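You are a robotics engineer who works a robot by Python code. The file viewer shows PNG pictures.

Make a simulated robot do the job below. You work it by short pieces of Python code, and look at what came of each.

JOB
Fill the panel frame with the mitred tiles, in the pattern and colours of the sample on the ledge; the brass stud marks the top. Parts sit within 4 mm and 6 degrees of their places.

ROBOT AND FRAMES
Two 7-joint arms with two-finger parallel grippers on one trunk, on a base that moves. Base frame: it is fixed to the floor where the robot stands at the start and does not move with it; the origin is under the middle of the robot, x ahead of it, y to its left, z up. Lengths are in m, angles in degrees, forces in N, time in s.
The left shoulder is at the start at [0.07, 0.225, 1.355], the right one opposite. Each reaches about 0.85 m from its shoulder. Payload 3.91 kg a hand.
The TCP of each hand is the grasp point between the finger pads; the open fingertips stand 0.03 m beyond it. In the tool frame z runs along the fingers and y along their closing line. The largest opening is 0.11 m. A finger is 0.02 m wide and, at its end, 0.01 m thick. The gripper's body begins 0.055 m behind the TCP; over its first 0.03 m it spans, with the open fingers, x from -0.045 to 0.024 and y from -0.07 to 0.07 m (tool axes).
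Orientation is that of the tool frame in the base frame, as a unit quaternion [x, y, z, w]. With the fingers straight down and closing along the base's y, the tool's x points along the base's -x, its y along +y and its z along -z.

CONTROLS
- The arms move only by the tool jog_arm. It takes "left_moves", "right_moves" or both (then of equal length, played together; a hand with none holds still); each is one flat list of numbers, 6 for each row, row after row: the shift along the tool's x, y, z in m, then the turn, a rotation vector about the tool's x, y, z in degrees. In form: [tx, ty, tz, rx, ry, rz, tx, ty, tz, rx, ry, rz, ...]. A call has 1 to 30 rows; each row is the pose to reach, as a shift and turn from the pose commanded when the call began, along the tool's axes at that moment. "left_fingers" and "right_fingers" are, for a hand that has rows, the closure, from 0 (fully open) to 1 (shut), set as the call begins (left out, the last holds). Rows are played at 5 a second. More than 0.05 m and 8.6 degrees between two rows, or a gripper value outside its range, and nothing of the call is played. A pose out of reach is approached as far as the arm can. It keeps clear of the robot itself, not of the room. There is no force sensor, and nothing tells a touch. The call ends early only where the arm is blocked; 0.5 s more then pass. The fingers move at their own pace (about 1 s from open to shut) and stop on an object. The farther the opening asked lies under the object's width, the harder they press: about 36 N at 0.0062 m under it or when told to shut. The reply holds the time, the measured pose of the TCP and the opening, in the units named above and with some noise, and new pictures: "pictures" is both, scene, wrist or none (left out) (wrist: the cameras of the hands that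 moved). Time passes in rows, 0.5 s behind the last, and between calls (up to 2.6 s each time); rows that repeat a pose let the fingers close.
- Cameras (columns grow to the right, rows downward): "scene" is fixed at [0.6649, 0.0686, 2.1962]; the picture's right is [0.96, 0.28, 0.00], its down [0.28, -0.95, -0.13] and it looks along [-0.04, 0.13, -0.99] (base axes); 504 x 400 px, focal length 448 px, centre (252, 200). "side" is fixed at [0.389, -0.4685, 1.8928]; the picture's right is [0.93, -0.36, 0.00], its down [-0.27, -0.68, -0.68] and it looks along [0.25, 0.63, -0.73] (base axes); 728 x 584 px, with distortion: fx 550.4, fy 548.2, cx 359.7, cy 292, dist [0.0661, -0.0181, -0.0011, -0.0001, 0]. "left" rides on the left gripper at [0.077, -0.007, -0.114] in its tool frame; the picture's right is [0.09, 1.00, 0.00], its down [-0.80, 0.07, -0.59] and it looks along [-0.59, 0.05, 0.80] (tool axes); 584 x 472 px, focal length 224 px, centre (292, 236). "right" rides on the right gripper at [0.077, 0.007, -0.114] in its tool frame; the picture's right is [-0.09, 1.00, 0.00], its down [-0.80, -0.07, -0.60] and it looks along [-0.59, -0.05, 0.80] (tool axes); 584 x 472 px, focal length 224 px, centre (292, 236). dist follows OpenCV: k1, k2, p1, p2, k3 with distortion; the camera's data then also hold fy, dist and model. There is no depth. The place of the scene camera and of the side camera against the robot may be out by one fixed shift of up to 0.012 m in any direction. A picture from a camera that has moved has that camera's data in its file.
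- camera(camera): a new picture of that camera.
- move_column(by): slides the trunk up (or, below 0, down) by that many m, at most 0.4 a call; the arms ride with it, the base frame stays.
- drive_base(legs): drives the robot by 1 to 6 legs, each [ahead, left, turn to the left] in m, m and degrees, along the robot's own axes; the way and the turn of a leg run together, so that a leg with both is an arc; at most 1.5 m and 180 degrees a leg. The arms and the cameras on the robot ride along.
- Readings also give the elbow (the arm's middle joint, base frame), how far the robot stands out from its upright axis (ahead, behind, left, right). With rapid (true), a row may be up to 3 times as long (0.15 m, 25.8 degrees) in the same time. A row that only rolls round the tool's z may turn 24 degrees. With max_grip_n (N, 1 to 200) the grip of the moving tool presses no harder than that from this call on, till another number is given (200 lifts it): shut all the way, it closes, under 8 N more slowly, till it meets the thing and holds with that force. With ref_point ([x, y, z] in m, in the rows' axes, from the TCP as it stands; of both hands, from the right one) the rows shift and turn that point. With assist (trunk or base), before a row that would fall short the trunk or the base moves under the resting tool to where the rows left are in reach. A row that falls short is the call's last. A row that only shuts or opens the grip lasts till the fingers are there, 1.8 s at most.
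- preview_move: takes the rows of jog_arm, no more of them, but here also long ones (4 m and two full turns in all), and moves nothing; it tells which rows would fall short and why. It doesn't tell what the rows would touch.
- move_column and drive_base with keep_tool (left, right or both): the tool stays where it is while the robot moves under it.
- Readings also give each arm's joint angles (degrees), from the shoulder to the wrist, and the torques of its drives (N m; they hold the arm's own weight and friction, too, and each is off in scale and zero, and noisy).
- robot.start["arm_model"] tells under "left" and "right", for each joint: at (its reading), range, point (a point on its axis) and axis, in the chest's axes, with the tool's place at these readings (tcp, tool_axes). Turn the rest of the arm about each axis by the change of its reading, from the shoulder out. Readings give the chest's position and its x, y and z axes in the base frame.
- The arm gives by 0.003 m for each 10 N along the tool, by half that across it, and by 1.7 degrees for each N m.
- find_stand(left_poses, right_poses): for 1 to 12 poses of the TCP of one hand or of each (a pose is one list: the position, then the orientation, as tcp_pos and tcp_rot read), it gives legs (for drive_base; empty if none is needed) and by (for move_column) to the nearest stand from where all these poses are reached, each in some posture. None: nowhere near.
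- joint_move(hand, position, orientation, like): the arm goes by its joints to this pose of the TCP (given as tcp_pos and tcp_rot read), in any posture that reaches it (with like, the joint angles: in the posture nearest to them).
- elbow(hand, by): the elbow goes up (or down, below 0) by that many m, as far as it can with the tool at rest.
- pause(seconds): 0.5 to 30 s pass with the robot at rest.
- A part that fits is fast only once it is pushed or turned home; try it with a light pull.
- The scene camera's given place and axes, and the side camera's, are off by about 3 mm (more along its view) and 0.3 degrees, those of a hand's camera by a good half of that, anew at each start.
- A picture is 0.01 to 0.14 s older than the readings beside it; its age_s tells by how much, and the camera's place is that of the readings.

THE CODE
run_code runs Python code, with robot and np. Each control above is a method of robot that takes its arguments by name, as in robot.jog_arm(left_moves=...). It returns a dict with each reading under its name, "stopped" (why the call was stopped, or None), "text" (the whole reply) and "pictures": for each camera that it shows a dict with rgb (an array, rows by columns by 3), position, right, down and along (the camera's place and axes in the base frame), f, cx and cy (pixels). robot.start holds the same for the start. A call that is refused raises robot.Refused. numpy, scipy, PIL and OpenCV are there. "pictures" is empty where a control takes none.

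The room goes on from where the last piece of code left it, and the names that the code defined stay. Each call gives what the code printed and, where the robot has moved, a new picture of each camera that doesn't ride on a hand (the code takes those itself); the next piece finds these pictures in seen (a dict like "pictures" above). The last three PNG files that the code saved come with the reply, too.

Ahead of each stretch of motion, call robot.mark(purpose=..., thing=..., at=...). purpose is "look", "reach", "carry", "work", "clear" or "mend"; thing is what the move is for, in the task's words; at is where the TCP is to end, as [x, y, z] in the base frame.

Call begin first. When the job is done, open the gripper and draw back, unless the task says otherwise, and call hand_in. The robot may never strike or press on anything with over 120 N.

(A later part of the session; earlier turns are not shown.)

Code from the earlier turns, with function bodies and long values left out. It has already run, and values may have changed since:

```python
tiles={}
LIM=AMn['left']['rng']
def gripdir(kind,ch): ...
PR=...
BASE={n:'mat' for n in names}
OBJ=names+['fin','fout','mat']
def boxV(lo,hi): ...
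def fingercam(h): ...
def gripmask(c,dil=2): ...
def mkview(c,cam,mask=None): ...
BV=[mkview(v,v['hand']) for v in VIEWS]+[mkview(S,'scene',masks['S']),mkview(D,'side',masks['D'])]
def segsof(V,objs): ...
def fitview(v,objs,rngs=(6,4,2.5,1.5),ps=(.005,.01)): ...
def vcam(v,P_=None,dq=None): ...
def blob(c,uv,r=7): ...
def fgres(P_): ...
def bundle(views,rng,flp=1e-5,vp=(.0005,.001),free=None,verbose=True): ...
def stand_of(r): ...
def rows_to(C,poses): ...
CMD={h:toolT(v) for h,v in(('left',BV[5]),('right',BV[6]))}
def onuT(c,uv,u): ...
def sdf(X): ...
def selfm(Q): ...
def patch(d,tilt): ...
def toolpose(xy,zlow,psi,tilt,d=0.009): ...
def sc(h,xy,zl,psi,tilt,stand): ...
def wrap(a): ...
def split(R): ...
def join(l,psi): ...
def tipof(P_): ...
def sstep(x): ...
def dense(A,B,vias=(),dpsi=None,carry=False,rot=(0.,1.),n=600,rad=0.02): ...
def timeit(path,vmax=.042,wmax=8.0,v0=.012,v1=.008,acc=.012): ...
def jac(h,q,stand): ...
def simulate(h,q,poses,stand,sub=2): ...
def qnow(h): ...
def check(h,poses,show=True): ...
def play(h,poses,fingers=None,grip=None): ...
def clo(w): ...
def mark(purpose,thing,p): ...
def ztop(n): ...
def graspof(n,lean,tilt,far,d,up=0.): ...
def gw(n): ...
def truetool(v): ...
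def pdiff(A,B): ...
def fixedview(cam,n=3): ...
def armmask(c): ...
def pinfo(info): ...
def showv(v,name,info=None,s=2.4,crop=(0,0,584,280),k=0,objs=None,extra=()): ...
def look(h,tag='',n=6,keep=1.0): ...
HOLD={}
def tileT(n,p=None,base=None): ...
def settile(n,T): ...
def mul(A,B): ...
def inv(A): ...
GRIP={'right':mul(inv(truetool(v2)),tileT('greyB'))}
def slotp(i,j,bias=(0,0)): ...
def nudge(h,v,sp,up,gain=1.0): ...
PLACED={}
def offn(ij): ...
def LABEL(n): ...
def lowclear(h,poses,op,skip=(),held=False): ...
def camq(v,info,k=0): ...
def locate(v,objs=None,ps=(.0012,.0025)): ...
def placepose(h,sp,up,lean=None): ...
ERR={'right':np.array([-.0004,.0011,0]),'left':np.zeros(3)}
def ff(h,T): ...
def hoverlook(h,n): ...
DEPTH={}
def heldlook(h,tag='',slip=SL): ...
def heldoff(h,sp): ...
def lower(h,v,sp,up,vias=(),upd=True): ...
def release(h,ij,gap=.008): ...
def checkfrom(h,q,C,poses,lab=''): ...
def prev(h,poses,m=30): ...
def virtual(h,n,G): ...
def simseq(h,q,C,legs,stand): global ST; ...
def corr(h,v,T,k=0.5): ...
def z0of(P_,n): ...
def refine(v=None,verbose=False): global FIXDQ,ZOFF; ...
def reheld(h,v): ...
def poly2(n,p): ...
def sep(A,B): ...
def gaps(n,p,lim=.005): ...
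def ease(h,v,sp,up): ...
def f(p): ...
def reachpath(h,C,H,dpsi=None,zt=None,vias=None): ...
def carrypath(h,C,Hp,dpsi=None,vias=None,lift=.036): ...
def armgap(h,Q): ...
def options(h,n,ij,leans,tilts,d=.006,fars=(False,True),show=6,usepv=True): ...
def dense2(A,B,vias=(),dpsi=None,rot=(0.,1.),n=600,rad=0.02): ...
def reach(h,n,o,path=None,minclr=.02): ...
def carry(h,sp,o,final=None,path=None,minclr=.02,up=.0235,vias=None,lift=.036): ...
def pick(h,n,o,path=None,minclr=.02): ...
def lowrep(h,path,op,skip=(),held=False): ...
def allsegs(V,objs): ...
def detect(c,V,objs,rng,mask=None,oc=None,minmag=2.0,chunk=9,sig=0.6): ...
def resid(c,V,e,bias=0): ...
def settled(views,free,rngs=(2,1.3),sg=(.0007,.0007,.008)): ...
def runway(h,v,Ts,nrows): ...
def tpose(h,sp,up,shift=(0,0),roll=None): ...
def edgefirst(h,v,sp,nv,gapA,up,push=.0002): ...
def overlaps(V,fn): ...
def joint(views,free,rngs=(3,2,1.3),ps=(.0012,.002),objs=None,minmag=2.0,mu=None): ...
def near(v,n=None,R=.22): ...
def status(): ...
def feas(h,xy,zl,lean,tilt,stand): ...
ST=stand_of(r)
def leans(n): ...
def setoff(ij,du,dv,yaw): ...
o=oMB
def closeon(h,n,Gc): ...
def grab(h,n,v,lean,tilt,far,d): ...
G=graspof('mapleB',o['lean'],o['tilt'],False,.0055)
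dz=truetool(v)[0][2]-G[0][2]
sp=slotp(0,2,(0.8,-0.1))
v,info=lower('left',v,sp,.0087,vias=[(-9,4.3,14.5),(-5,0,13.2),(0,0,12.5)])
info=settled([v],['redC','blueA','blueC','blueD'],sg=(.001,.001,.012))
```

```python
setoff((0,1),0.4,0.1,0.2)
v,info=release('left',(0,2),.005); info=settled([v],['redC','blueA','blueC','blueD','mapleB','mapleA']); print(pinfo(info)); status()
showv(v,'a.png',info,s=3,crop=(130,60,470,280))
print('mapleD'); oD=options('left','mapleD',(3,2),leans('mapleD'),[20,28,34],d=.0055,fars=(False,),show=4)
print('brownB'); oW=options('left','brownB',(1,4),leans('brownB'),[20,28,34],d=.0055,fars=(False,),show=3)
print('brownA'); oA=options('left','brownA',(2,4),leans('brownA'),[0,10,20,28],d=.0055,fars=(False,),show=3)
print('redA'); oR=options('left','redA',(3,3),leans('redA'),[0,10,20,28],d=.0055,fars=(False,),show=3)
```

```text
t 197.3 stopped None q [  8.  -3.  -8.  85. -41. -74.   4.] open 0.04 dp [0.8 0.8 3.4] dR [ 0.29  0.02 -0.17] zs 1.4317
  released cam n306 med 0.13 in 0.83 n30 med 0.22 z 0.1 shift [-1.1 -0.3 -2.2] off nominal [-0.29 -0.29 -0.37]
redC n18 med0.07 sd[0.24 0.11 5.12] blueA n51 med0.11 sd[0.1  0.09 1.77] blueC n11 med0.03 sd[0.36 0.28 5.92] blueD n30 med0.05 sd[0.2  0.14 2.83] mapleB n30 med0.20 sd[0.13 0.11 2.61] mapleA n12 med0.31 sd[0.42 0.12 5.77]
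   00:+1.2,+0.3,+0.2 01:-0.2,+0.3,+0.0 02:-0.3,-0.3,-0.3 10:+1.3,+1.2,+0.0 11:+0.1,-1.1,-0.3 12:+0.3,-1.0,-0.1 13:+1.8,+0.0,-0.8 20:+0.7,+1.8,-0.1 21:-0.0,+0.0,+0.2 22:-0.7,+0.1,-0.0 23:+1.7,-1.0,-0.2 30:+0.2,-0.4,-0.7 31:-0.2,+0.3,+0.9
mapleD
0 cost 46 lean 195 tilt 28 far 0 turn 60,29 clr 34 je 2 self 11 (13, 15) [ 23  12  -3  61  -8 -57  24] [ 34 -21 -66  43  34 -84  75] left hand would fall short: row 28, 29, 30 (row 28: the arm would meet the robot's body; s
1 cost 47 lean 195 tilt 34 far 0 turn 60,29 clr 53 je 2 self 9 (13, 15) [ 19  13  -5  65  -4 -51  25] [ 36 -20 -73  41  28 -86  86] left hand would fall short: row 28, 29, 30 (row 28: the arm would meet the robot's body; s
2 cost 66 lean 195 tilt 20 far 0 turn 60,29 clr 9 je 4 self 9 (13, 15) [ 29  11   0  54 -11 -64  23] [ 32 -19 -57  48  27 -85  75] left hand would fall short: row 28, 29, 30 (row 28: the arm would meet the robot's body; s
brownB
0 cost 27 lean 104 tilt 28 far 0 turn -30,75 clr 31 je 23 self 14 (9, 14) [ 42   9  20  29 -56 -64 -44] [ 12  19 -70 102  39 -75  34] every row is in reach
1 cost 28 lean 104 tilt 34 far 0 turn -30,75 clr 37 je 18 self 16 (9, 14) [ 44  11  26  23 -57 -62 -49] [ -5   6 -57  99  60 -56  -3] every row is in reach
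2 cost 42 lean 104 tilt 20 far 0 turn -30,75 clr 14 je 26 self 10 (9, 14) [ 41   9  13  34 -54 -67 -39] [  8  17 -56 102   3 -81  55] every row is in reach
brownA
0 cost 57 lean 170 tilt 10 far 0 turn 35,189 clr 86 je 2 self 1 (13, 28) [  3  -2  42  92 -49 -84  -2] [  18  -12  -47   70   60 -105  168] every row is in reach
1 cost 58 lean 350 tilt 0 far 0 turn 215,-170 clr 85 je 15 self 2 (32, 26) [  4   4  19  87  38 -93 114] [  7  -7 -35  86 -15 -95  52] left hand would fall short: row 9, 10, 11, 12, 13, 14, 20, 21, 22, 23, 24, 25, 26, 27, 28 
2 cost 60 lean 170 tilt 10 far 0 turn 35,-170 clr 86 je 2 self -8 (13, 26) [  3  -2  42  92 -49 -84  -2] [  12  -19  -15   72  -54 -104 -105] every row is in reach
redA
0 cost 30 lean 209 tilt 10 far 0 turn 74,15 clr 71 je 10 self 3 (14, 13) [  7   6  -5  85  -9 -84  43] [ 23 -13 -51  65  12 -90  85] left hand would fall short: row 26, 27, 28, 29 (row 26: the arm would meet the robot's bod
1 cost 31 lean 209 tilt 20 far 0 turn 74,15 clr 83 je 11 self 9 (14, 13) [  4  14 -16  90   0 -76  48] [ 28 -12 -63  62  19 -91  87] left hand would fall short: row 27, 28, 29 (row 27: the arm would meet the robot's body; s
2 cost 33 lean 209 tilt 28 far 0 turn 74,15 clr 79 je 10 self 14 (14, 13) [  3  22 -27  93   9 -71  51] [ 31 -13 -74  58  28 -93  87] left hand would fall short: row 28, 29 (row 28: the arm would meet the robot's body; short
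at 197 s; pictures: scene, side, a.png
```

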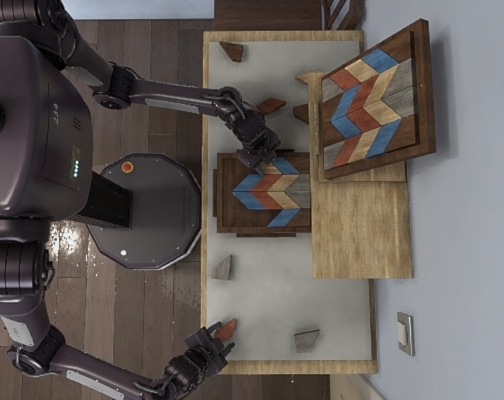

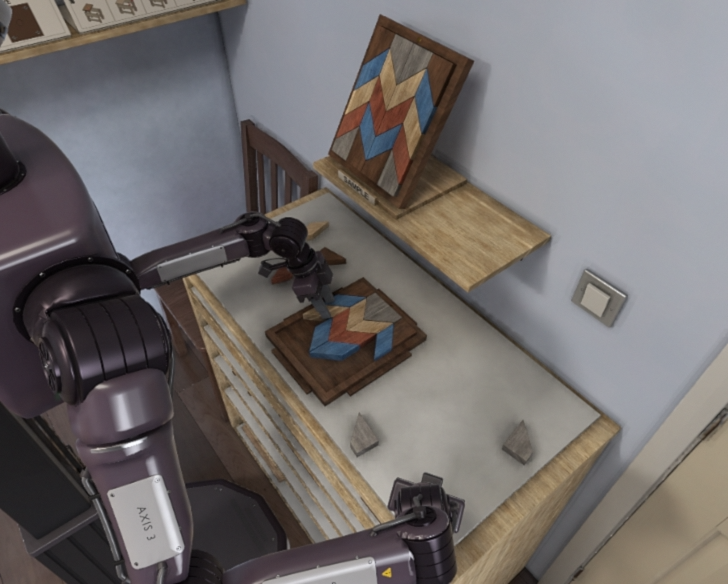

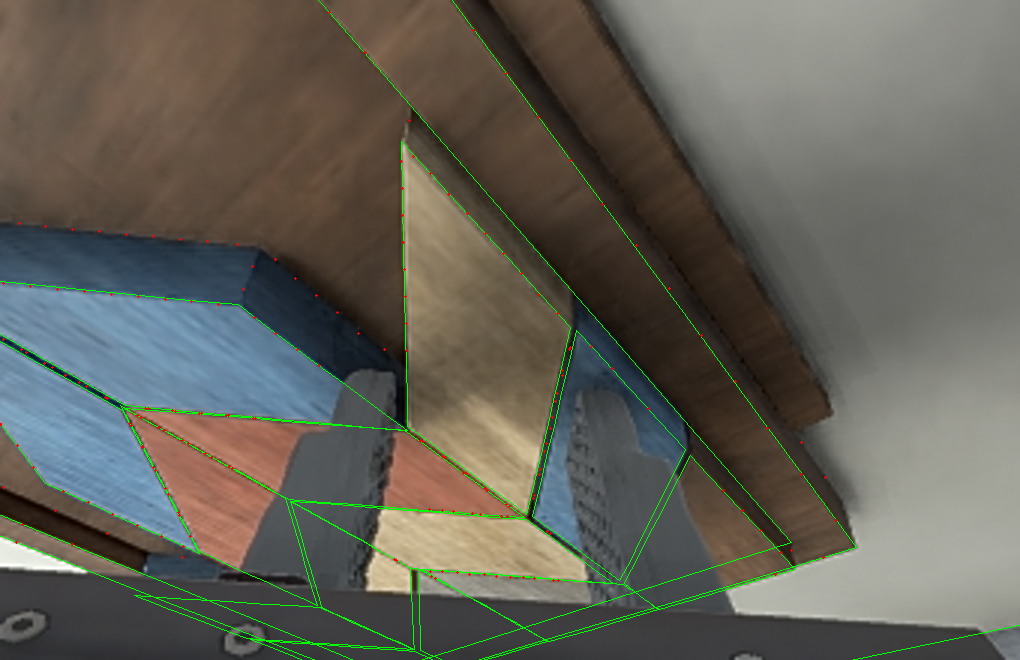

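```python
print('mapleD'); oD=options('left','mapleD',(3,2),leans('mapleD'),[0,6,12],d=.0055,fars=(False,True),show=8)
print('mapleD far'); oD2=options('left','mapleD',(3,2),leans('mapleD'),[20,28],d=.0055,fars=(True,),show=4)
print('redA'); oR=options('left','redA',(3,3),leans('redA'),[0,6,12],d=.0055,fars=(False,True),show=8)
print('brownA', leans('brownA')); oA=options('left','brownA',(2,4),leans('brownA'),[0,6,12,20],d=.0055,fars=(False,True),show=8)
```

```text
mapleD
0 cost 108 lean 195 tilt 12 far 0 turn 60,29 clr -12 je 4 self 7 (13, 15) [ 36  10   2  45 -13 -69  22] [ 30 -19 -47  51  20 -85  74] left hand would fall short: row 28, 29, 30 (row 28: the arm would meet the robot's body; s
1 cost 113 lean 195 tilt 12 far 0 turn 60,-150 clr -10 je 5 self 9 (13, 24) [ 36  10   2  45 -13 -69  22] [ 46 -18 -20  28 -56 -72 -54] every row is in reach
2 cost 127 lean 195 tilt 0 far 0 turn 60,29 clr -23 je 4 self 6 (13, 15) [ 59   9   4   7  -3 -66   9] [ 39 -17 -31  42 -45 -80 124] left hand would fall short: row 14, 24, 30 (row 14: the arm is stretched; short by 0.004 m
3 cost 127 lean 15 tilt 0 far 1 turn 60,29 clr -23 je 4 self 6 (13, 15) [ 59   9   4   7  -3 -66   9] [ 39 -17 -31  42 -45 -80 124] left hand would fall short: row 14, 24, 30 (row 14: the arm is stretched; short by 0.004 m
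4 cost 128 lean 195 tilt 6 far 0 turn 60,29 clr -21 je 3 self 4 (13, 15) [ 43  10   3  34 -13 -71  20] [ 29 -20 -39  51  16 -85  72] left hand would fall short: row 29, 30 (row 29: the arm would meet the robot's body; short
5 cost 135 lean 195 tilt 6 far 0 turn 60,-150 clr -22 je 5 self 6 (13, 24) [ 43  10   3  34 -13 -71  20] [ 44 -17 -28  32 -55 -73 -49] left hand would fall short: row 30 (row 30: the arm would meet the robot's body; short by 
6 cost 136 lean 195 tilt 12 far 1 turn -119,29 clr -24 je 7 self 8 (20, 15) [  52   22  -36   29  -51  -44 -105] [ 41 -16 -46  43 -45 -80 -44] left hand would fall short: row 28, 29, 30 (row 28: the arm would meet the robot's body; s
7 cost 138 lean 195 tilt 6 far 1 turn -119,29 clr -25 je 5 self 12 (20, 15) [  60   15  -26    8  -45  -49 -123] [ 43 -16 -42  39 -53 -75 -41] left hand would fall short: row 29, 30 (row 29: the arm would meet the robot's body; short
mapleD far
0 cost 66 lean 195 tilt 28 far 1 turn -119,29 clr 11 je 7 self 9 (20, 15) [ 41  35 -51  57 -37 -38 -92] [ 40 -16 -63  46 -24 -86 -52] left hand would fall short: row 28, 29, 30 (row 28: the arm would meet the robot's body; s
1 cost 107 lean 195 tilt 20 far 1 turn -119,29 clr -9 je 7 self 5 (20, 15) [ 45  29 -43  46 -47 -40 -97] [ 40 -15 -54  45 -36 -83 -47] left hand would fall short: row 28, 29, 30 (row 28: the arm would meet the robot's body; s
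redA
0 cost 30 lean 209 tilt 12 far 0 turn 74,15 clr 76 je 10 self 5 (14, 13) [  6   7  -7  87  -7 -82  44] [ 24 -12 -53  65  13 -90  86] left hand would fall short: row 26, 27, 28, 29 (row 26: the arm would meet the robot's bod
1 cost 31 lean 209 tilt 6 far 0 turn 74,15 clr 60 je 9 self 0 (14, 13) [ 10   4  -1  83 -11 -87  42] [ 22 -14 -45  65   9 -90  83] left hand would fall short: row 25, 26, 27, 28, 29 (row 25: the arm would meet the robot's
2 cost 35 lean 29 tilt 0 far 1 turn 74,15 clr 44 je 7 self -2 (14, 13) [ 13   1   4  78 -13 -91  40] [ 20 -16 -37  65   6 -90  80] left hand would fall short: row 24, 25, 26, 27, 28, 29 (row 24: the arm would meet the rob
3 cost 35 lean 209 tilt 0 far 0 turn 74,15 clr 44 je 7 self -2 (14, 13) [ 13   1   4  78 -13 -91  40] [ 20 -16 -37  65   6 -90  80] left hand would fall short: row 24, 25, 26, 27, 28, 29 (row 24: the arm would meet the rob
4 cost 39 lean 209 tilt 12 far 1 turn -105,15 clr 56 je 9 self 0 (18, 13) [ 23  26 -25  77 -69 -65 -62] [ 31 -13 -46  57 -49 -87 -40] every row is in reach
5 cost 41 lean 29 tilt 6 far 1 turn 74,15 clr 29 je 4 self -5 (14, 13) [ 18  -1   9  73 -15 -96  38] [ 19 -19 -30  64   3 -91  76] left hand would fall short: row 23, 24, 25, 26, 27 (row 23: joint 5, 7 at its end (1 is at
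6 cost 44 lean 209 tilt 6 far 1 turn -105,15 clr 41 je 4 self 3 (18, 13) [ 21  15  -8  71 -73 -76 -74] [ 29 -14 -39  58 -49 -87 -45] every row is in reach
7 cost 45 lean 29 tilt 0 far 0 turn -105,15 clr 26 je 2 self 4 (18, 13) [ 24   8   4  64 -75 -84 -82] [ 28 -15 -31  56 -52 -86 -48] every row is in reach
brownA [np.float64(170.44618285456644), np.float64(350.4461828545665)]
0 cost 58 lean 170 tilt 12 far 0 turn 35,189 clr 86 je 2 self 3 (13, 28) [  3  -3  44  92 -50 -82  -3] [  18  -12  -46   68   59 -106  168] every row is in reach
1 cost 58 lean 170 tilt 6 far 0 turn 35,189 clr 86 je 2 self -2 (13, 28) [  4   0  40  90 -48 -88  -2] [  16  -11  -49   73   63 -101  168] left hand would fall short: row 17, 18, 19, 20, 21, 22, 23, 24, 25 (row 17: joint 5, 7 at 
2 cost 58 lean 170 tilt 0 far 1 turn 215,-170 clr 85 je 15 self 2 (32, 26) [  4   4  19  87  38 -93 114] [  7  -7 -35  86 -15 -95  52] left hand would fall short: row 9, 10, 11, 12, 13, 14, 20, 21, 22, 23, 24, 25, 26, 27, 28 
3 cost 58 lean 350 tilt 0 far 0 turn 215,-170 clr 85 je 15 self 2 (32, 26) [  4   4  19  87  38 -93 114] [  7  -7 -35  86 -15 -95  52] left hand would fall short: row 9, 10, 11, 12, 13, 14, 20, 21, 22, 23, 24, 25, 26, 27, 28 
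4 cost 59 lean 170 tilt 6 far 1 turn 215,-170 clr 85 je 11 self 4 (31, 26) [  4  -3  26  91  38 -88 108] [  8 -11 -30  81 -15 -99  47] left hand would fall short: row 13, 20, 29, 30 (row 13: the arm would meet the robot's bod
5 cost 59 lean 350 tilt 6 far 0 turn 215,-170 clr 85 je 13 self 0 (32, 26) [  6   9  13  83  37 -98 120] [  7  -1 -41  89 -16 -91  58] left hand would fall short: row 9, 10, 11, 12, 13, 20, 21, 22, 23, 24, 25, 26, 27, 28 (row
6 cost 59 lean 170 tilt 12 far 0 turn 35,-170 clr 86 je 2 self -5 (13, 26) [  3  -3  44  92 -50 -82  -3] [  12  -19  -15   72  -47 -105 -111] every row is in reach
7 cost 61 lean 170 tilt 0 far 0 turn 35,189 clr 86 je 2 self -7 (13, 28) [  7   2  37  86 -46 -93   0] [ 14  -9 -52  77  65 -96 168] left hand would fall short: row 17, 18, 19, 20, 21, 22, 23, 24, 25 (row 17: joint 5, 7 at
at 197 s; pictures: scene, side
```

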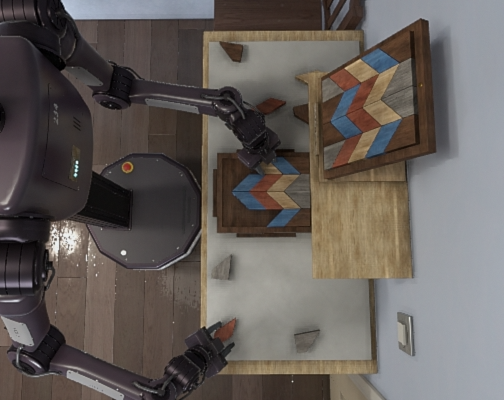

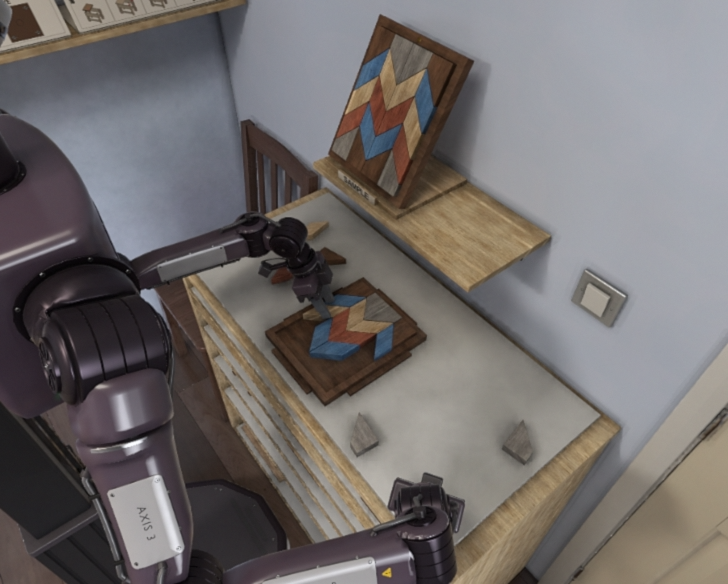

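```python
from contextlib import contextmanager
@contextmanager
def stand(du,dv,dz=0):
    global ST
    S0=ST.copy(); C0=dict(CMD); ST=S0+[du,dv,0,dz]
    for h in C0: CMD[h]=(C0[h][0]+[du,dv,dz],C0[h][1])
    try: yield
    finally:
        ST=S0; CMD.update(C0)
for s in[(0,-.04,0),(0,-.08,0),(-.03,-.06,0),(0,0,-.06)]:
    print('=====',s)
    with stand(*s):
        print('mapleD'); options('left','mapleD',(3,2),leans('mapleD')[1:],[28],d=.0055,fars=(False,),show=1)
        print('redA'); options('left','redA',(3,3),leans('redA')[1:],[10,20],d=.0055,fars=(False,),show=2)
        print('brownA'); options('left','brownA',(2,4),leans('brownA'),[0,6,12],d=.0055,fars=(False,True),show=4)
```

```text
===== (0, -0.04, 0)
mapleD
0 cost 34 lean 195 tilt 28 far 0 turn 60,29 clr 33 je 10 self 10 (13, 15) [ 24  13   3  59 -10 -55  21] [ 32 -13 -67  54  39 -87  69] every row is in reach
redA
0 cost 28 lean 209 tilt 10 far 0 turn 74,15 clr 72 je 16 self 3 (14, 13) [  7   6   2  85 -12 -83  40] [ 20  -7 -48  73  10 -92  84] every row is in reach
1 cost 30 lean 209 tilt 20 far 0 turn 74,15 clr 83 je 18 self 10 (14, 13) [  2  14  -8  91  -4 -75  44] [ 25  -4 -62  71  19 -93  86] every row is in reach
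brownA
0 cost 58 lean 170 tilt 0 far 1 turn 215,-170 clr 85 je 16 self 1 (32, 26) [  7   5  25  83  35 -93 111] [  3  -4 -31  91 -17 -96  49] left hand would fall short: row 9, 10, 11, 12, 13, 14, 20, 21, 22, 23, 24, 25, 26, 27, 28 
1 cost 58 lean 350 tilt 0 far 0 turn 215,-170 clr 85 je 16 self 1 (32, 26) [  7   5  25  83  35 -93 111] [  3  -4 -31  91 -17 -96  49] left hand would fall short: row 9, 10, 11, 12, 13, 14, 20, 21, 22, 23, 24, 25, 26, 27, 28 
2 cost 58 lean 170 tilt 6 far 1 turn 215,-170 clr 85 je 11 self 1 (31, 26) [  8  -1  32  87  35 -88 104] [   4   -9  -26   87  -17 -100   45] left hand would fall short: row 13, 20 (row 13: the arm would meet the robot's body; short
3 cost 58 lean 170 tilt 12 far 0 turn 35,189 clr 85 je 2 self 2 (14, 28) [  6   0  49  87 -51 -83  -6] [  16   -6  -45   76   57 -108  168] every row is in reach
===== (0, -0.08, 0)
mapleD
0 cost 32 lean 195 tilt 28 far 0 turn 60,29 clr 32 je 18 self 11 (13, 15) [ 25  15   7  55 -13 -54  18] [ 30  -5 -67  63  41 -89  67] every row is in reach
redA
0 cost 28 lean 209 tilt 10 far 0 turn 74,15 clr 73 je 19 self 3 (14, 13) [  7   7   8  84 -14 -83  36] [ 17  -2 -45  80   8 -93  82] every row is in reach
1 cost 30 lean 209 tilt 20 far 0 turn 74,15 clr 83 je 18 self 10 (14, 13) [  1  13  -1  90  -7 -74  40] [ 23   2 -60  79  18 -93  85] every row is in reach
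brownA
0 cost 58 lean 170 tilt 0 far 1 turn 215,-170 clr 85 je 16 self 1 (32, 26) [ 11   7  30  78  33 -92 108] [  0  -2 -25  95 -19 -96  45] left hand would fall short: row 10, 11, 12, 13, 14, 20, 21, 22, 23, 24, 25, 26, 27 (row 10
1 cost 58 lean 350 tilt 0 far 0 turn 215,-170 clr 85 je 16 self 1 (32, 26) [ 11   7  30  78  33 -92 108] [  0  -2 -25  95 -19 -96  45] left hand would fall short: row 10, 11, 12, 13, 14, 20, 21, 22, 23, 24, 25, 26, 27 (row 10
2 cost 59 lean 350 tilt 6 far 0 turn 215,-170 clr 85 je 16 self 0 (32, 26) [ 12  12  23  74  33 -96 113] [ -1   4 -30  99 -19 -91  50] left hand would fall short: row 9, 10, 11, 12, 13, 20, 21, 22, 23, 24, 25, 26, 27 (row 9: 
3 cost 60 lean 170 tilt 6 far 0 turn 35,189 clr 85 je 2 self -1 (15, 28) [ 10   7  48  79 -49 -87  -8] [  11    0  -44   86   56 -104  168] left hand would fall short: row 18, 19, 20, 21, 22, 23, 24, 25 (row 18: joint 5, 7 at its 
===== (-0.03, -0.06, 0)
mapleD
0 cost 35 lean 195 tilt 28 far 0 turn 60,29 clr 32 je 9 self 10 (13, 15) [ 33  14   3  46 -10 -51  18] [ 33 -13 -61  50  40 -83  64] every row is in reach
redA
0 cost 28 lean 209 tilt 10 far 0 turn 74,15 clr 75 je 15 self 3 (14, 13) [ 13   7   3  77 -12 -82  38] [ 22  -7 -44  70  10 -90  79] every row is in reach
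1 cost 30 lean 209 tilt 20 far 0 turn 74,15 clr 84 je 18 self 10 (14, 13) [  7  12  -5  84  -5 -74  41] [ 26  -4 -58  69  19 -91  81] every row is in reach
brownA
0 cost 58 lean 170 tilt 0 far 1 turn 215,-170 clr 88 je 16 self 1 (32, 26) [ 14   7  26  74  35 -91 109] [  6  -5 -26  88 -18 -95  44] left hand would fall short: row 19 (row 19: joint 5, 7 at its end (1 is at the shoulder); 
1 cost 58 lean 350 tilt 0 far 0 turn 215,-170 clr 88 je 16 self 1 (32, 26) [ 14   7  26  74  35 -91 109] [  6  -5 -26  88 -18 -95  44] left hand would fall short: row 19 (row 19: joint 5, 7 at its end (1 is at the shoulder); 
2 cost 58 lean 170 tilt 6 far 0 turn 35,189 clr 88 je 2 self 0 (14, 28) [ 12   9  42  76 -47 -86  -5] [  15   -5  -41   78   53 -102  168] left hand would fall short: row 18, 19, 20, 21, 22, 23, 24, 25 (row 18: joint 5, 7 at its 
3 cost 58 lean 170 tilt 12 far 0 turn 35,189 clr 87 je 2 self 4 (14, 28) [ 10   6  46  79 -49 -81  -6] [  18   -7  -38   73   50 -107  169] every row is in reach
===== (0, 0, -0.06)
mapleD
0 cost 37 lean 195 tilt 28 far 0 turn 60,29 clr 31 je 8 self 4 (14, 15) [ 22  13  -1  72 -14 -66  29] [ 38 -14 -67  59  23 -97  85] left hand would fall short: row 28, 29, 30 (row 28: the arm would meet the robot's body; s
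redA
0 cost 31 lean 209 tilt 20 far 0 turn 74,15 clr 50 je 11 self 1 (15, 13) [  4  14 -11  99 -13 -86  56] [  29   -9  -59   73    3 -101   99] left hand would fall short: row 20, 21, 22, 23, 24, 25, 26, 27, 28, 29, 30 (row 20: joint 
1 cost 33 lean 209 tilt 10 far 0 turn 74,15 clr 51 je 10 self -4 (15, 13) [  8   4   0  94 -18 -94  48] [  24  -12  -48   74    0 -100   94] left hand would fall short: row 21, 22, 23, 24, 25, 26, 27, 28, 29, 30 (row 21: joint 5, 7
brownA
0 cost 66 lean 170 tilt 0 far 0 turn 35,-170 clr 50 je 2 self -19 (14, 26) [  11   -4   42   96  -43 -105   -8] [   6  -18  -21   89  -53 -108 -104] every row is in reach
1 cost 66 lean 350 tilt 0 far 1 turn 35,-170 clr 50 je 2 self -19 (14, 26) [  11   -4   42   96  -43 -105   -8] [   6  -18  -21   89  -53 -108 -104] every row is in reach
2 cost 68 lean 170 tilt 0 far 1 turn 215,-170 clr 50 je 7 self -5 (33, 26) [   2    7   18   97   27 -103  126] [   6  -11  -31   93  -23 -105   56] left hand would fall short: row 9, 10, 11, 12, 13, 14, 21, 22, 23, 24, 25, 26, 27, 28, 29,
3 cost 68 lean 350 tilt 0 far 0 turn 215,-170 clr 50 je 7 self -5 (33, 26) [   2    7   18   97   27 -103  126] [   6  -11  -31   93  -23 -105   56] left hand would fall short: row 9, 10, 11, 12, 13, 14, 21, 22, 23, 24, 25, 26, 27, 28, 29,
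at 197 s; pictures: scene, side
```

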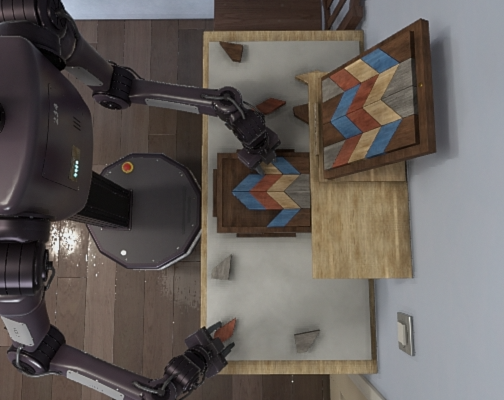

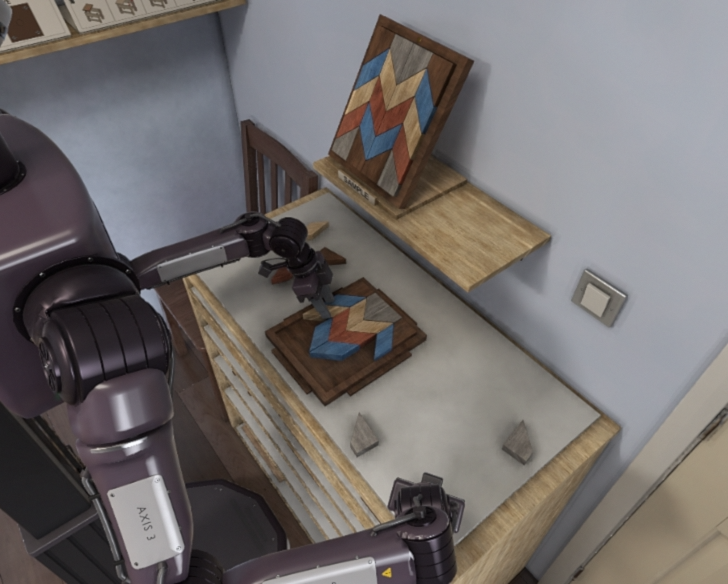

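```python
print(LIM.T)
oW=options('left','brownB',(1,4),leans('brownB')[:1],[28,31],d=.0055,fars=(False,),show=2)
o=oW[0]; v,info=reach('left','brownB',o); showv(v,'a.png',info,s=2)
```

```text
[[ -66.  -23. -147.    2.  -84. -115. -172.]
 [ 170.  147.  147.  144.   84.  115.  172.]]
0 cost 27 lean 104 tilt 28 far 0 turn -30,75 clr 31 je 23 self 14 (9, 14) [ 42   9  20  29 -56 -64 -44] [ 12  19 -70 102  39 -75  34] every row is in reach
1 cost 28 lean 104 tilt 31 far 0 turn -30,75 clr 34 je 22 self 16 (9, 14) [ 43  10  23  26 -57 -63 -46] [  7  15 -69 100  55 -69  16] every row is in reach
left 9 rows; sim end [ 41.   9.  21.  33. -60. -67. -40.] err 0.0001 clr min 32 end 64 jm 15 self 15 | every row is in reach
  low gap 11.0 mm to brownB at 100%
  arm gap 0.376 at grasp 22.1 mm to redA
  t 200.1 stopped None q [ 42.   9.  22.  32. -61. -67. -39.] open 0.0648 dp [0.6 0.9 3.5] dR [-0.09  0.12 -0.11] zs 1.4322
  hover cam n198 med 0.22 in 0.72 cam n198 med 0.11 in 0.84 brownB n35 med 0.09 moved [ 0.4  0.4 -5.2] true-cmd (array([ 0.94, -0.37,  3.23]), array([ 0.01,  0.31, -0.22]))
at 200 s; pictures: scene, side, a.png
```

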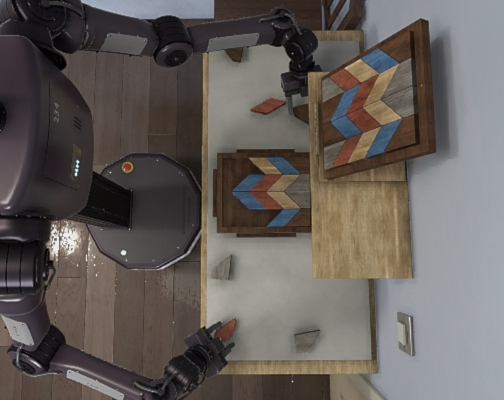

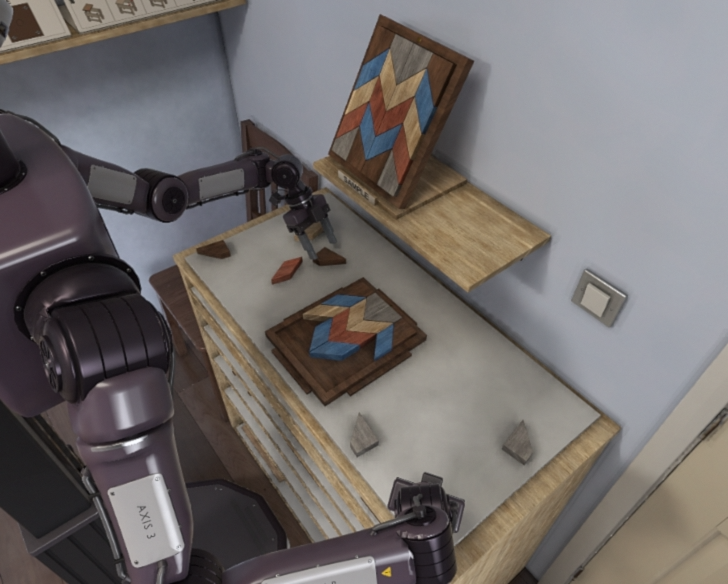

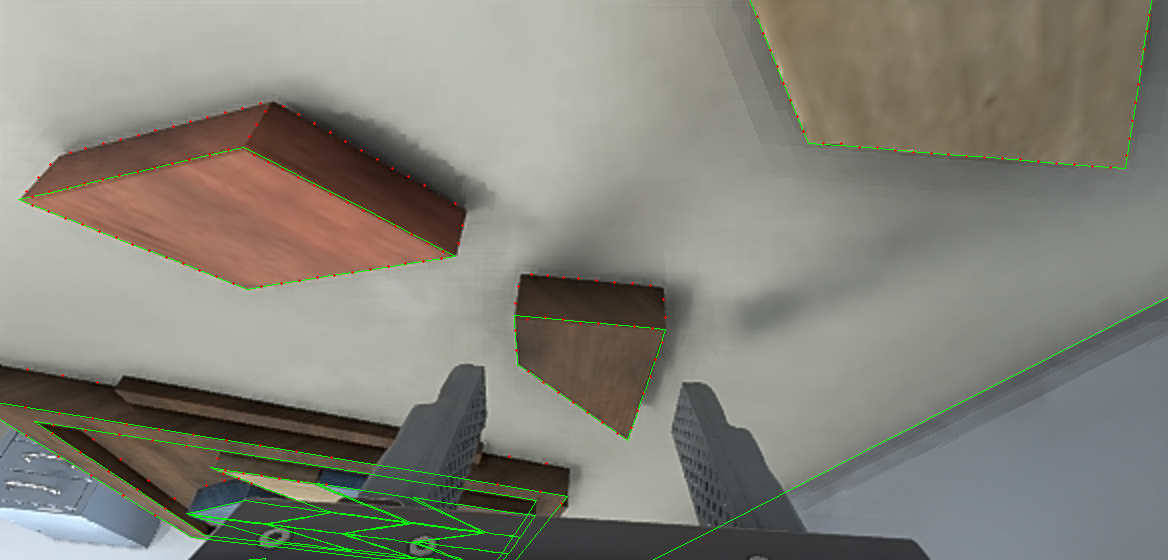

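```python
v,info=grab('left','brownB',v,o['lean'],o['tilt'],o['far'],o['d']); showv(v,'a.png',info,s=2)
print({k:gaps('brownB',slotp(1,4,k),.006) for k in[(0,0),(-2,2),(0.7,0),(1,-0.5)]})
```

```text
t 201.2 stopped None q [ 42.  10.  20.  29. -56. -64. -43.] open 0.0648 dp [1.7 0.2 4.1] dR [ 0.01 -0.03 -0.18] zs 1.4322
  at cam n175 med 0.11 in 0.81 n34 med 0.08 moved [-0.1 -0.1 -1.4] true-G (array([-0.06, -0.09, -0.01]), array([ 0.05, -0.18,  0.05]))
  t 203.3 stopped None q [ 42.  10.  19.  29. -56. -64. -44.] open 0.0485 dp [1.9 0.3 3.7] dR [ 0.17 -0.03 -0.17] zs 1.4322
  closed brownB n28 med0.06 sd[0.07 0.14 2.26 0.11 2.13 2.46] in tool [10.4 -0.  33.4] depth 6.0
{(0, 0): {'bot': 1.25, (1, 3): 1.52, (2, 3): 3.58}, (-2, 2): {'bot': -0.75, (1, 3): 4.35}, (0.7, 0): {'bot': 1.95, (1, 3): 1.03, (2, 3): 3.09}, (1, -0.5): {'bot': 2.25, (1, 3): 0.46, (2, 3): 2.52}}
at 203 s; pictures: scene, side, a.png
```

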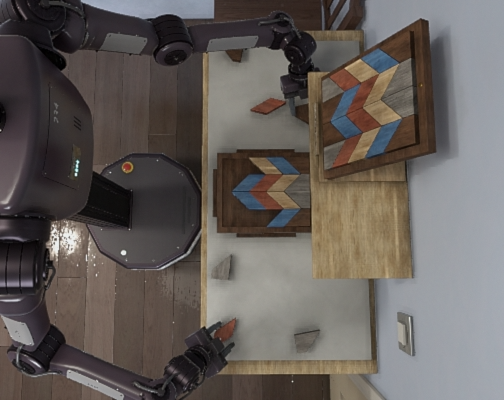

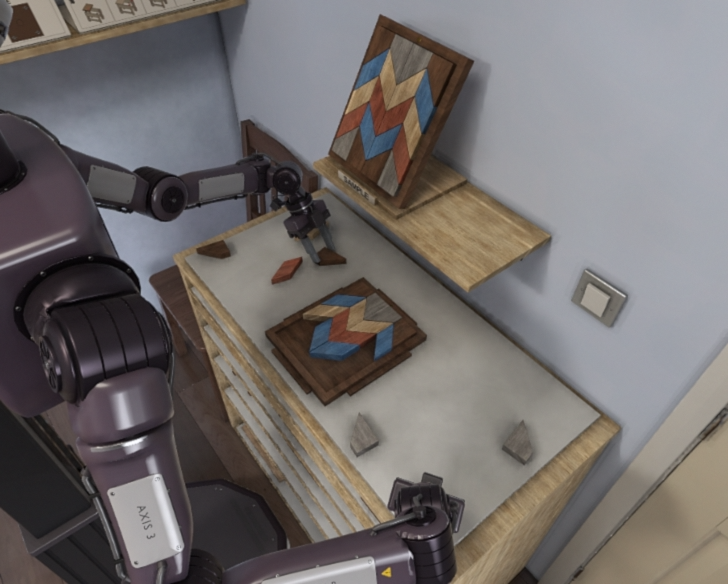

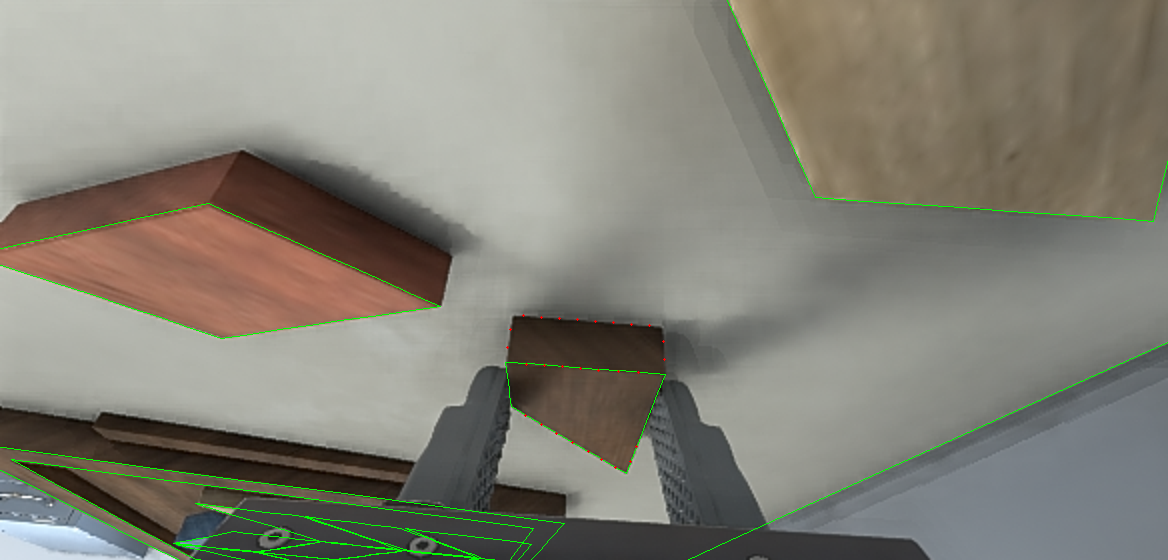

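```python
sp=slotp(1,4,(-0.3,2.2)); v,info=carry('left',sp,o,final=slotp(1,4))
info=settled([v],['blueA','blueD','mapleB']); print(pinfo(info)); status(); reheld('left',v); print(heldoff('left',sp),gaps('brownB',PR['brownB'],.006))
for up in(.009,.005,.0015): print(up,[ (round(g*1000,1),k) for g,k in lowclear('left',[placepose('left',slotp(1,4,(.4,0)),up)],gw('brownB')+.006,('brownB',))])
showv(v,'a.png',info,s=3,crop=(130,60,470,280))
```

```text
left 14 rows; sim end [ 13.  20. -72. 103.  43. -78.  32.] err 0.0001 clr min 55 end 109 jm 12 self 15 | every row is in reach
  low gap 4.4 mm to blueD at 100%
  arm gap 0.297 every row is in reach
  t 206.7 stopped None q [ 14.  20. -71. 104.  40. -78.  33.] open 0.0485 dp [ 0.6 -0.2  1.8] dR [ 0.05  0.27 -0.32] zs 1.432
  held cam n215 med 0.19 in 0.73 | n28 med 0.10 slip [-0.2  0.1 -2.2 -0.   1.   3.8] true-cmd [ 0.39 -0.18  1.8 ]
  off [-0.72 -0.35 -0.43 22.43  0.19  0.41] {'bot': 0.04, (1, 3): 3.61}
blueA n7 med0.18 sd[0.35 0.32 6.3 ] blueD n7 med0.20 sd[0.36 0.3  4.8 ] mapleB n6 med0.36 sd[0.55 0.53 7.85]
   00:+1.2,+0.3,+0.2 01:-0.2,+0.3,+0.0 02:+0.0,-0.4,-0.2 10:+1.3,+1.2,+0.0 11:+0.1,-1.1,-0.3 12:+0.3,-1.0,-0.1 13:+1.8,-0.1,-0.7 20:+0.7,+1.8,-0.1 21:-0.0,+0.0,+0.2 22:-0.7,+0.1,-0.0 23:+1.9,-1.0,-0.2 30:+0.2,-0.4,-0.7 31:-0.2,+0.3,+0.9
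[-0.72 -0.32 -0.43 22.44  0.19  0.41] {'bot': 0.04, (1, 3): 3.81, (2, 3): 5.84}
0.009 [(np.float64(7.4), np.str_('blueA'))]
0.005 [(np.float64(3.7), np.str_('blueA'))]
0.0015 [(np.float64(3.7), np.str_('blueA'))]
at 207 s; pictures: scene, side, a.png
```

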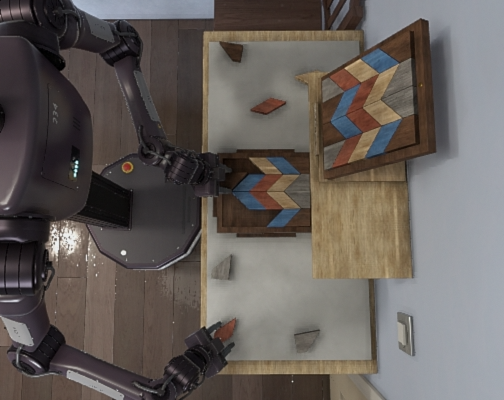

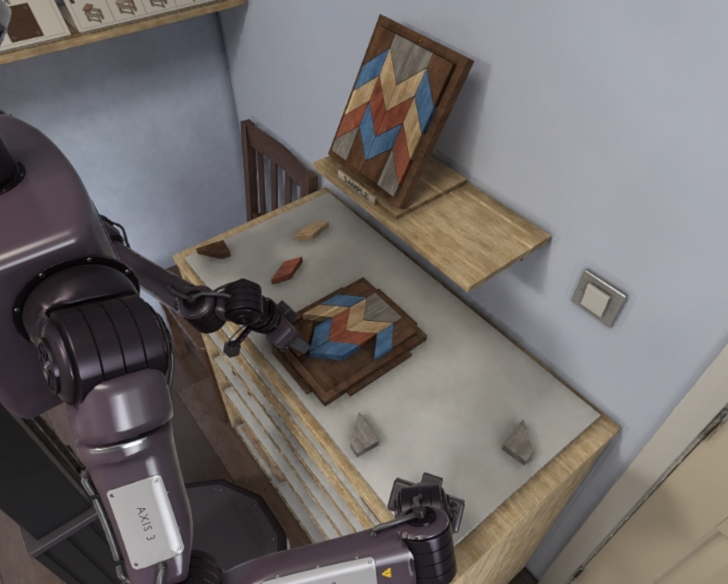

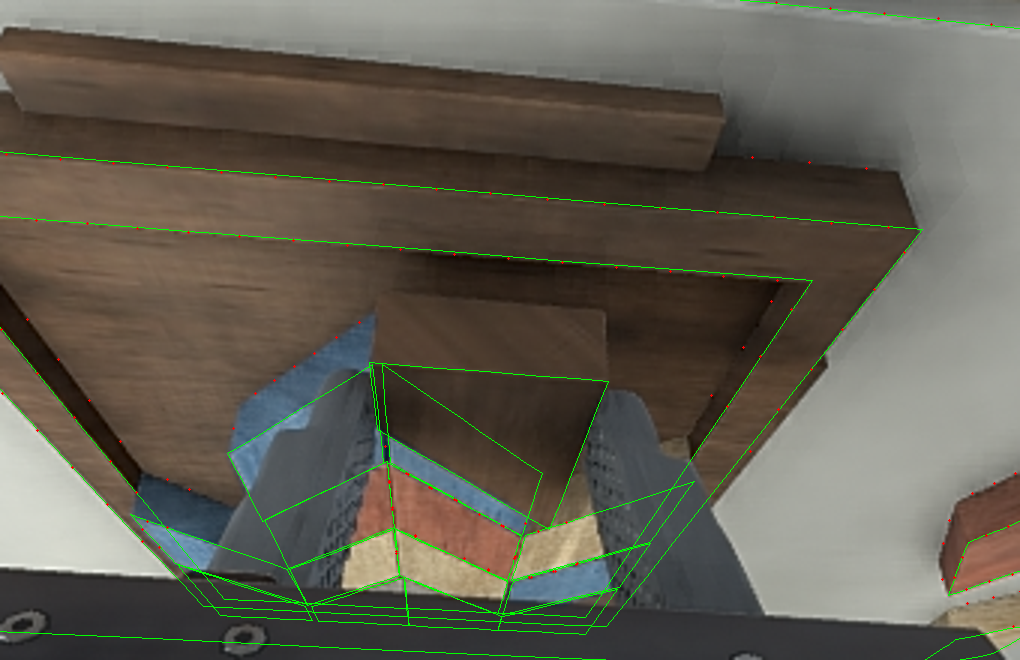

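```python
sp=slotp(1,4,(0.5,0.0)); v,info=lower('left',v,sp,.003,vias=[(0.3,2.0,13),(0.3,1.6,6.5)]); print(gaps('brownB',PR['brownB'],.006))
showv(v,'a.png',info,s=3,crop=(130,60,470,280))
```

```text
t 208.9 stopped None q [ 12.  19. -70. 101.  39. -74.  34.] open 0.0485 dp [0.9 0.2 2.7] dR [-0.01 -0.27 -0.3 ] zs 1.432
  held cam n181 med 0.18 in 0.70 | n20 med 0.20 slip [ 0.1  0.1 -1.9 -0.   0.2 -0.7] true-cmd [1.77 0.83 3.04]
  off [ 1.58  0.73 -0.08  4.24 -0.18 -0.5 ]
{'bot': 3.29, (1, 3): 0.76, (2, 3): 2.78}
at 209 s; pictures: scene, side, a.png
```

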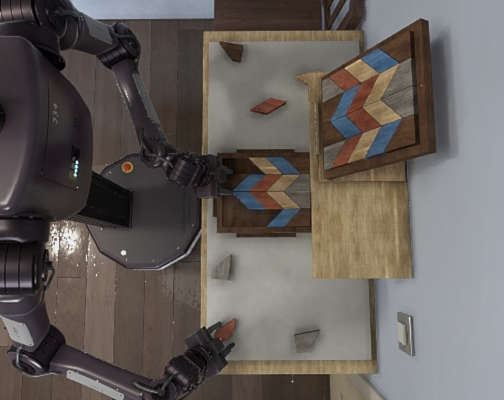

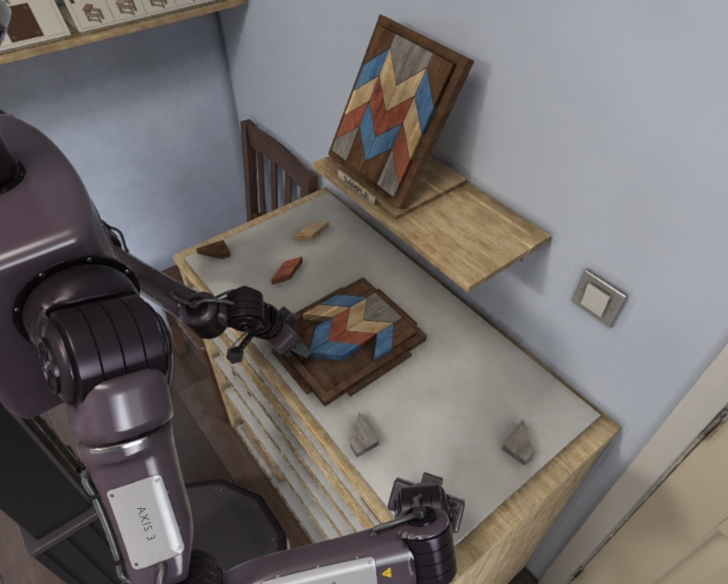

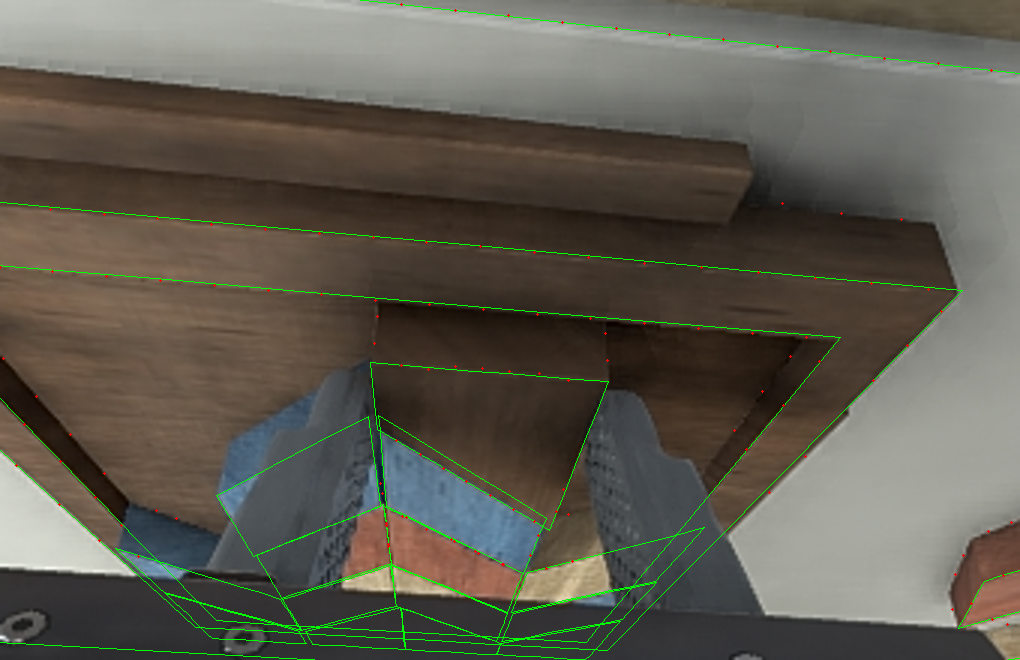

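```python
def release(h,ij,gap=.005,shift=(0,0,0)):
    n=HOLD[h]; s=np.array(shift)/1000; C=(CMD[h][0]+s,CMD[h][1])
    if s.any(): play(h,[C]); PR[n][:2]+=s[:2]
    mark('clear',LABEL(n),C[0]); r=play(h,[C],clo(gw(n)+gap)); p0=PR[n].copy()
    del HOLD[h]; BASE[n]='frame'; PR[n]=np.r_[PR[n][:3],0,0,0]; PLACED[ij]=n
    v=look(h,'released '+n,keep=0); locate(v,[o for o in OBJ if o!=n]); info=joint([v],{n:(.0007,.0007,.012,.0003)},rngs=(3,1.3),ps=(.0012,.0025)); i=info[n]
    print('  released',camq(v,info),'n%d med %.2f z %.1f'%(i['n'],i['med'],PR[n][3]*1000),'shift',np.round((PR[n]-p0)[:3]*1000,1),'off nominal',offn(ij)); PR[n][3]=0; v['objs']=list(OBJ); return v,info
v,info=release('left',(1,4),.005,(-1.4,-0.6,-2.5)); info=settled([v],['brownB','blueA','blueD']); print(pinfo(info)); status()
showv(v,'a.png',info,s=3,crop=(130,60,470,280))
oA=options('left','brownA',(2,4),leans('brownA'),[0,4,8,12,16],d=.0055,fars=(False,True),show=12)
```

```text
t 209.4 stopped None q [ 12.  19. -71. 100.  39. -74.  34.] open 0.0485 dp [0.9 0.7 3.1] dR [-0.01 -0.27 -0.3 ] zs 1.432
  t 210.5 stopped None q [ 12.  19. -71. 100.  39. -74.  34.] open 0.0583 dp [1.  1.8 4.7] dR [ 0.21 -0.05 -0.14] zs 1.432
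  released cam n207 med 0.17 in 0.74 n24 med 0.17 z 0.0 shift [-1.1 -1.   3. ] off nominal [-0.43 -0.86  0.09]
brownB n24 med0.13 sd[0.17 0.13 4.  ] blueA n16 med0.16 sd[0.28 0.18 4.16] blueD n3 med0.06 sd[0.35 0.36 7.49]
   00:+1.2,+0.3,+0.2 01:-0.2,+0.3,+0.0 02:+0.0,-0.4,-0.2 10:+1.3,+1.2,+0.0 11:+0.1,-1.1,-0.3 12:+0.3,-1.0,-0.1 13:+2.3,-0.2,-0.3 14:-0.5,-0.9,+0.1 20:+0.7,+1.8,-0.1 21:-0.0,+0.0,+0.2 22:-0.7,+0.1,-0.0 23:+1.6,-0.9,-0.2 30:+0.2,-0.4,-0.7 31:-0.2,+0.3,+0.9
0 cost 46 lean 350 tilt 4 far 1 turn -10,-170 clr 88 je 13 self -9 (14, 26) [  4   4  26  87  -7 -96 -28] [ 11  -7 -31  82 -59 -92 -89] left hand would fall short: row 30 (row 30: the arm would meet the robot's body; short by 
1 cost 47 lean 170 tilt 0 far 0 turn -10,-170 clr 88 je 9 self -6 (14, 26) [  3   1  30  90 -11 -93 -28] [ 11 -11 -25  78 -62 -96 -90] left hand would fall short: row 30 (row 30: the arm would meet the robot's body; short by 
2 cost 47 lean 350 tilt 0 far 1 turn -10,-170 clr 88 je 9 self -6 (14, 26) [  3   1  30  90 -11 -93 -28] [ 11 -11 -25  78 -62 -96 -90] left hand would fall short: row 30 (row 30: the arm would meet the robot's body; short by 
3 cost 49 lean 350 tilt 8 far 1 turn -10,-170 clr 88 je 13 self -12 (14, 26) [  6   6  22  85  -4 -99 -28] [ 12  -2 -38  85 -56 -89 -86] every row is in reach
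4 cost 51 lean 170 tilt 0 far 0 turn -10,189 clr 88 je 7 self -6 (14, 28) [  3   1  30  90 -11 -93 -28] [ 15 -10 -53  75  72 -96 161] left hand would fall short: row 17, 18, 19, 20, 21, 22, 23, 24, 25, 26, 27, 28, 29, 30 (ro
5 cost 51 lean 350 tilt 0 far 1 turn -10,189 clr 88 je 7 self -6 (14, 28) [  3   1  30  90 -11 -93 -28] [ 15 -10 -53  75  72 -96 161] left hand would fall short: row 17, 18, 19, 20, 21, 22, 23, 24, 25, 26, 27, 28, 29, 30 (ro
6 cost 52 lean 350 tilt 12 far 1 turn -10,-170 clr 87 je 10 self -13 (14, 26) [   7    8   19   82   -2 -102  -28] [ 14   3 -44  87 -53 -86 -82] every row is in reach
7 cost 52 lean 170 tilt 4 far 0 turn -10,189 clr 88 je 5 self -3 (14, 28) [  2  -2  34  92 -15 -90 -27] [  16  -11  -51   73   69 -100  164] left hand would fall short: row 17, 18, 19, 20, 21, 22, 23, 24, 25, 26, 27, 28, 29, 30 (ro
8 cost 53 lean 170 tilt 4 far 0 turn -10,-170 clr 88 je 4 self -4 (14, 26) [  2  -2  34  92 -15 -90 -27] [  12  -16  -19   74  -66 -100  -91] left hand would fall short: row 29, 30 (row 29: the arm would meet the robot's body; short
9 cost 54 lean 170 tilt 8 far 0 turn -10,189 clr 88 je 4 self 0 (14, 28) [  2  -5  38  94 -21 -87 -26] [  18  -11  -49   70   65 -104  165] left hand would fall short: row 29, 30 (row 29: the arm would meet the robot's body; short
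10 cost 56 lean 350 tilt 4 far 0 turn 169,-170 clr 88 je 11 self -4 (26, 26) [ 10  11   7  77  71 -99  91] [  8  -3 -46  88  18 -92  30] every row is in reach
11 cost 56 lean 170 tilt 0 far 1 turn 169,-170 clr 88 je 13 self -6 (26, 26) [  9   6  13  81  69 -94  88] [  8  -5 -43  85  17 -95  27] every row is in reach
at 211 s; pictures: scene, side, a.png
```

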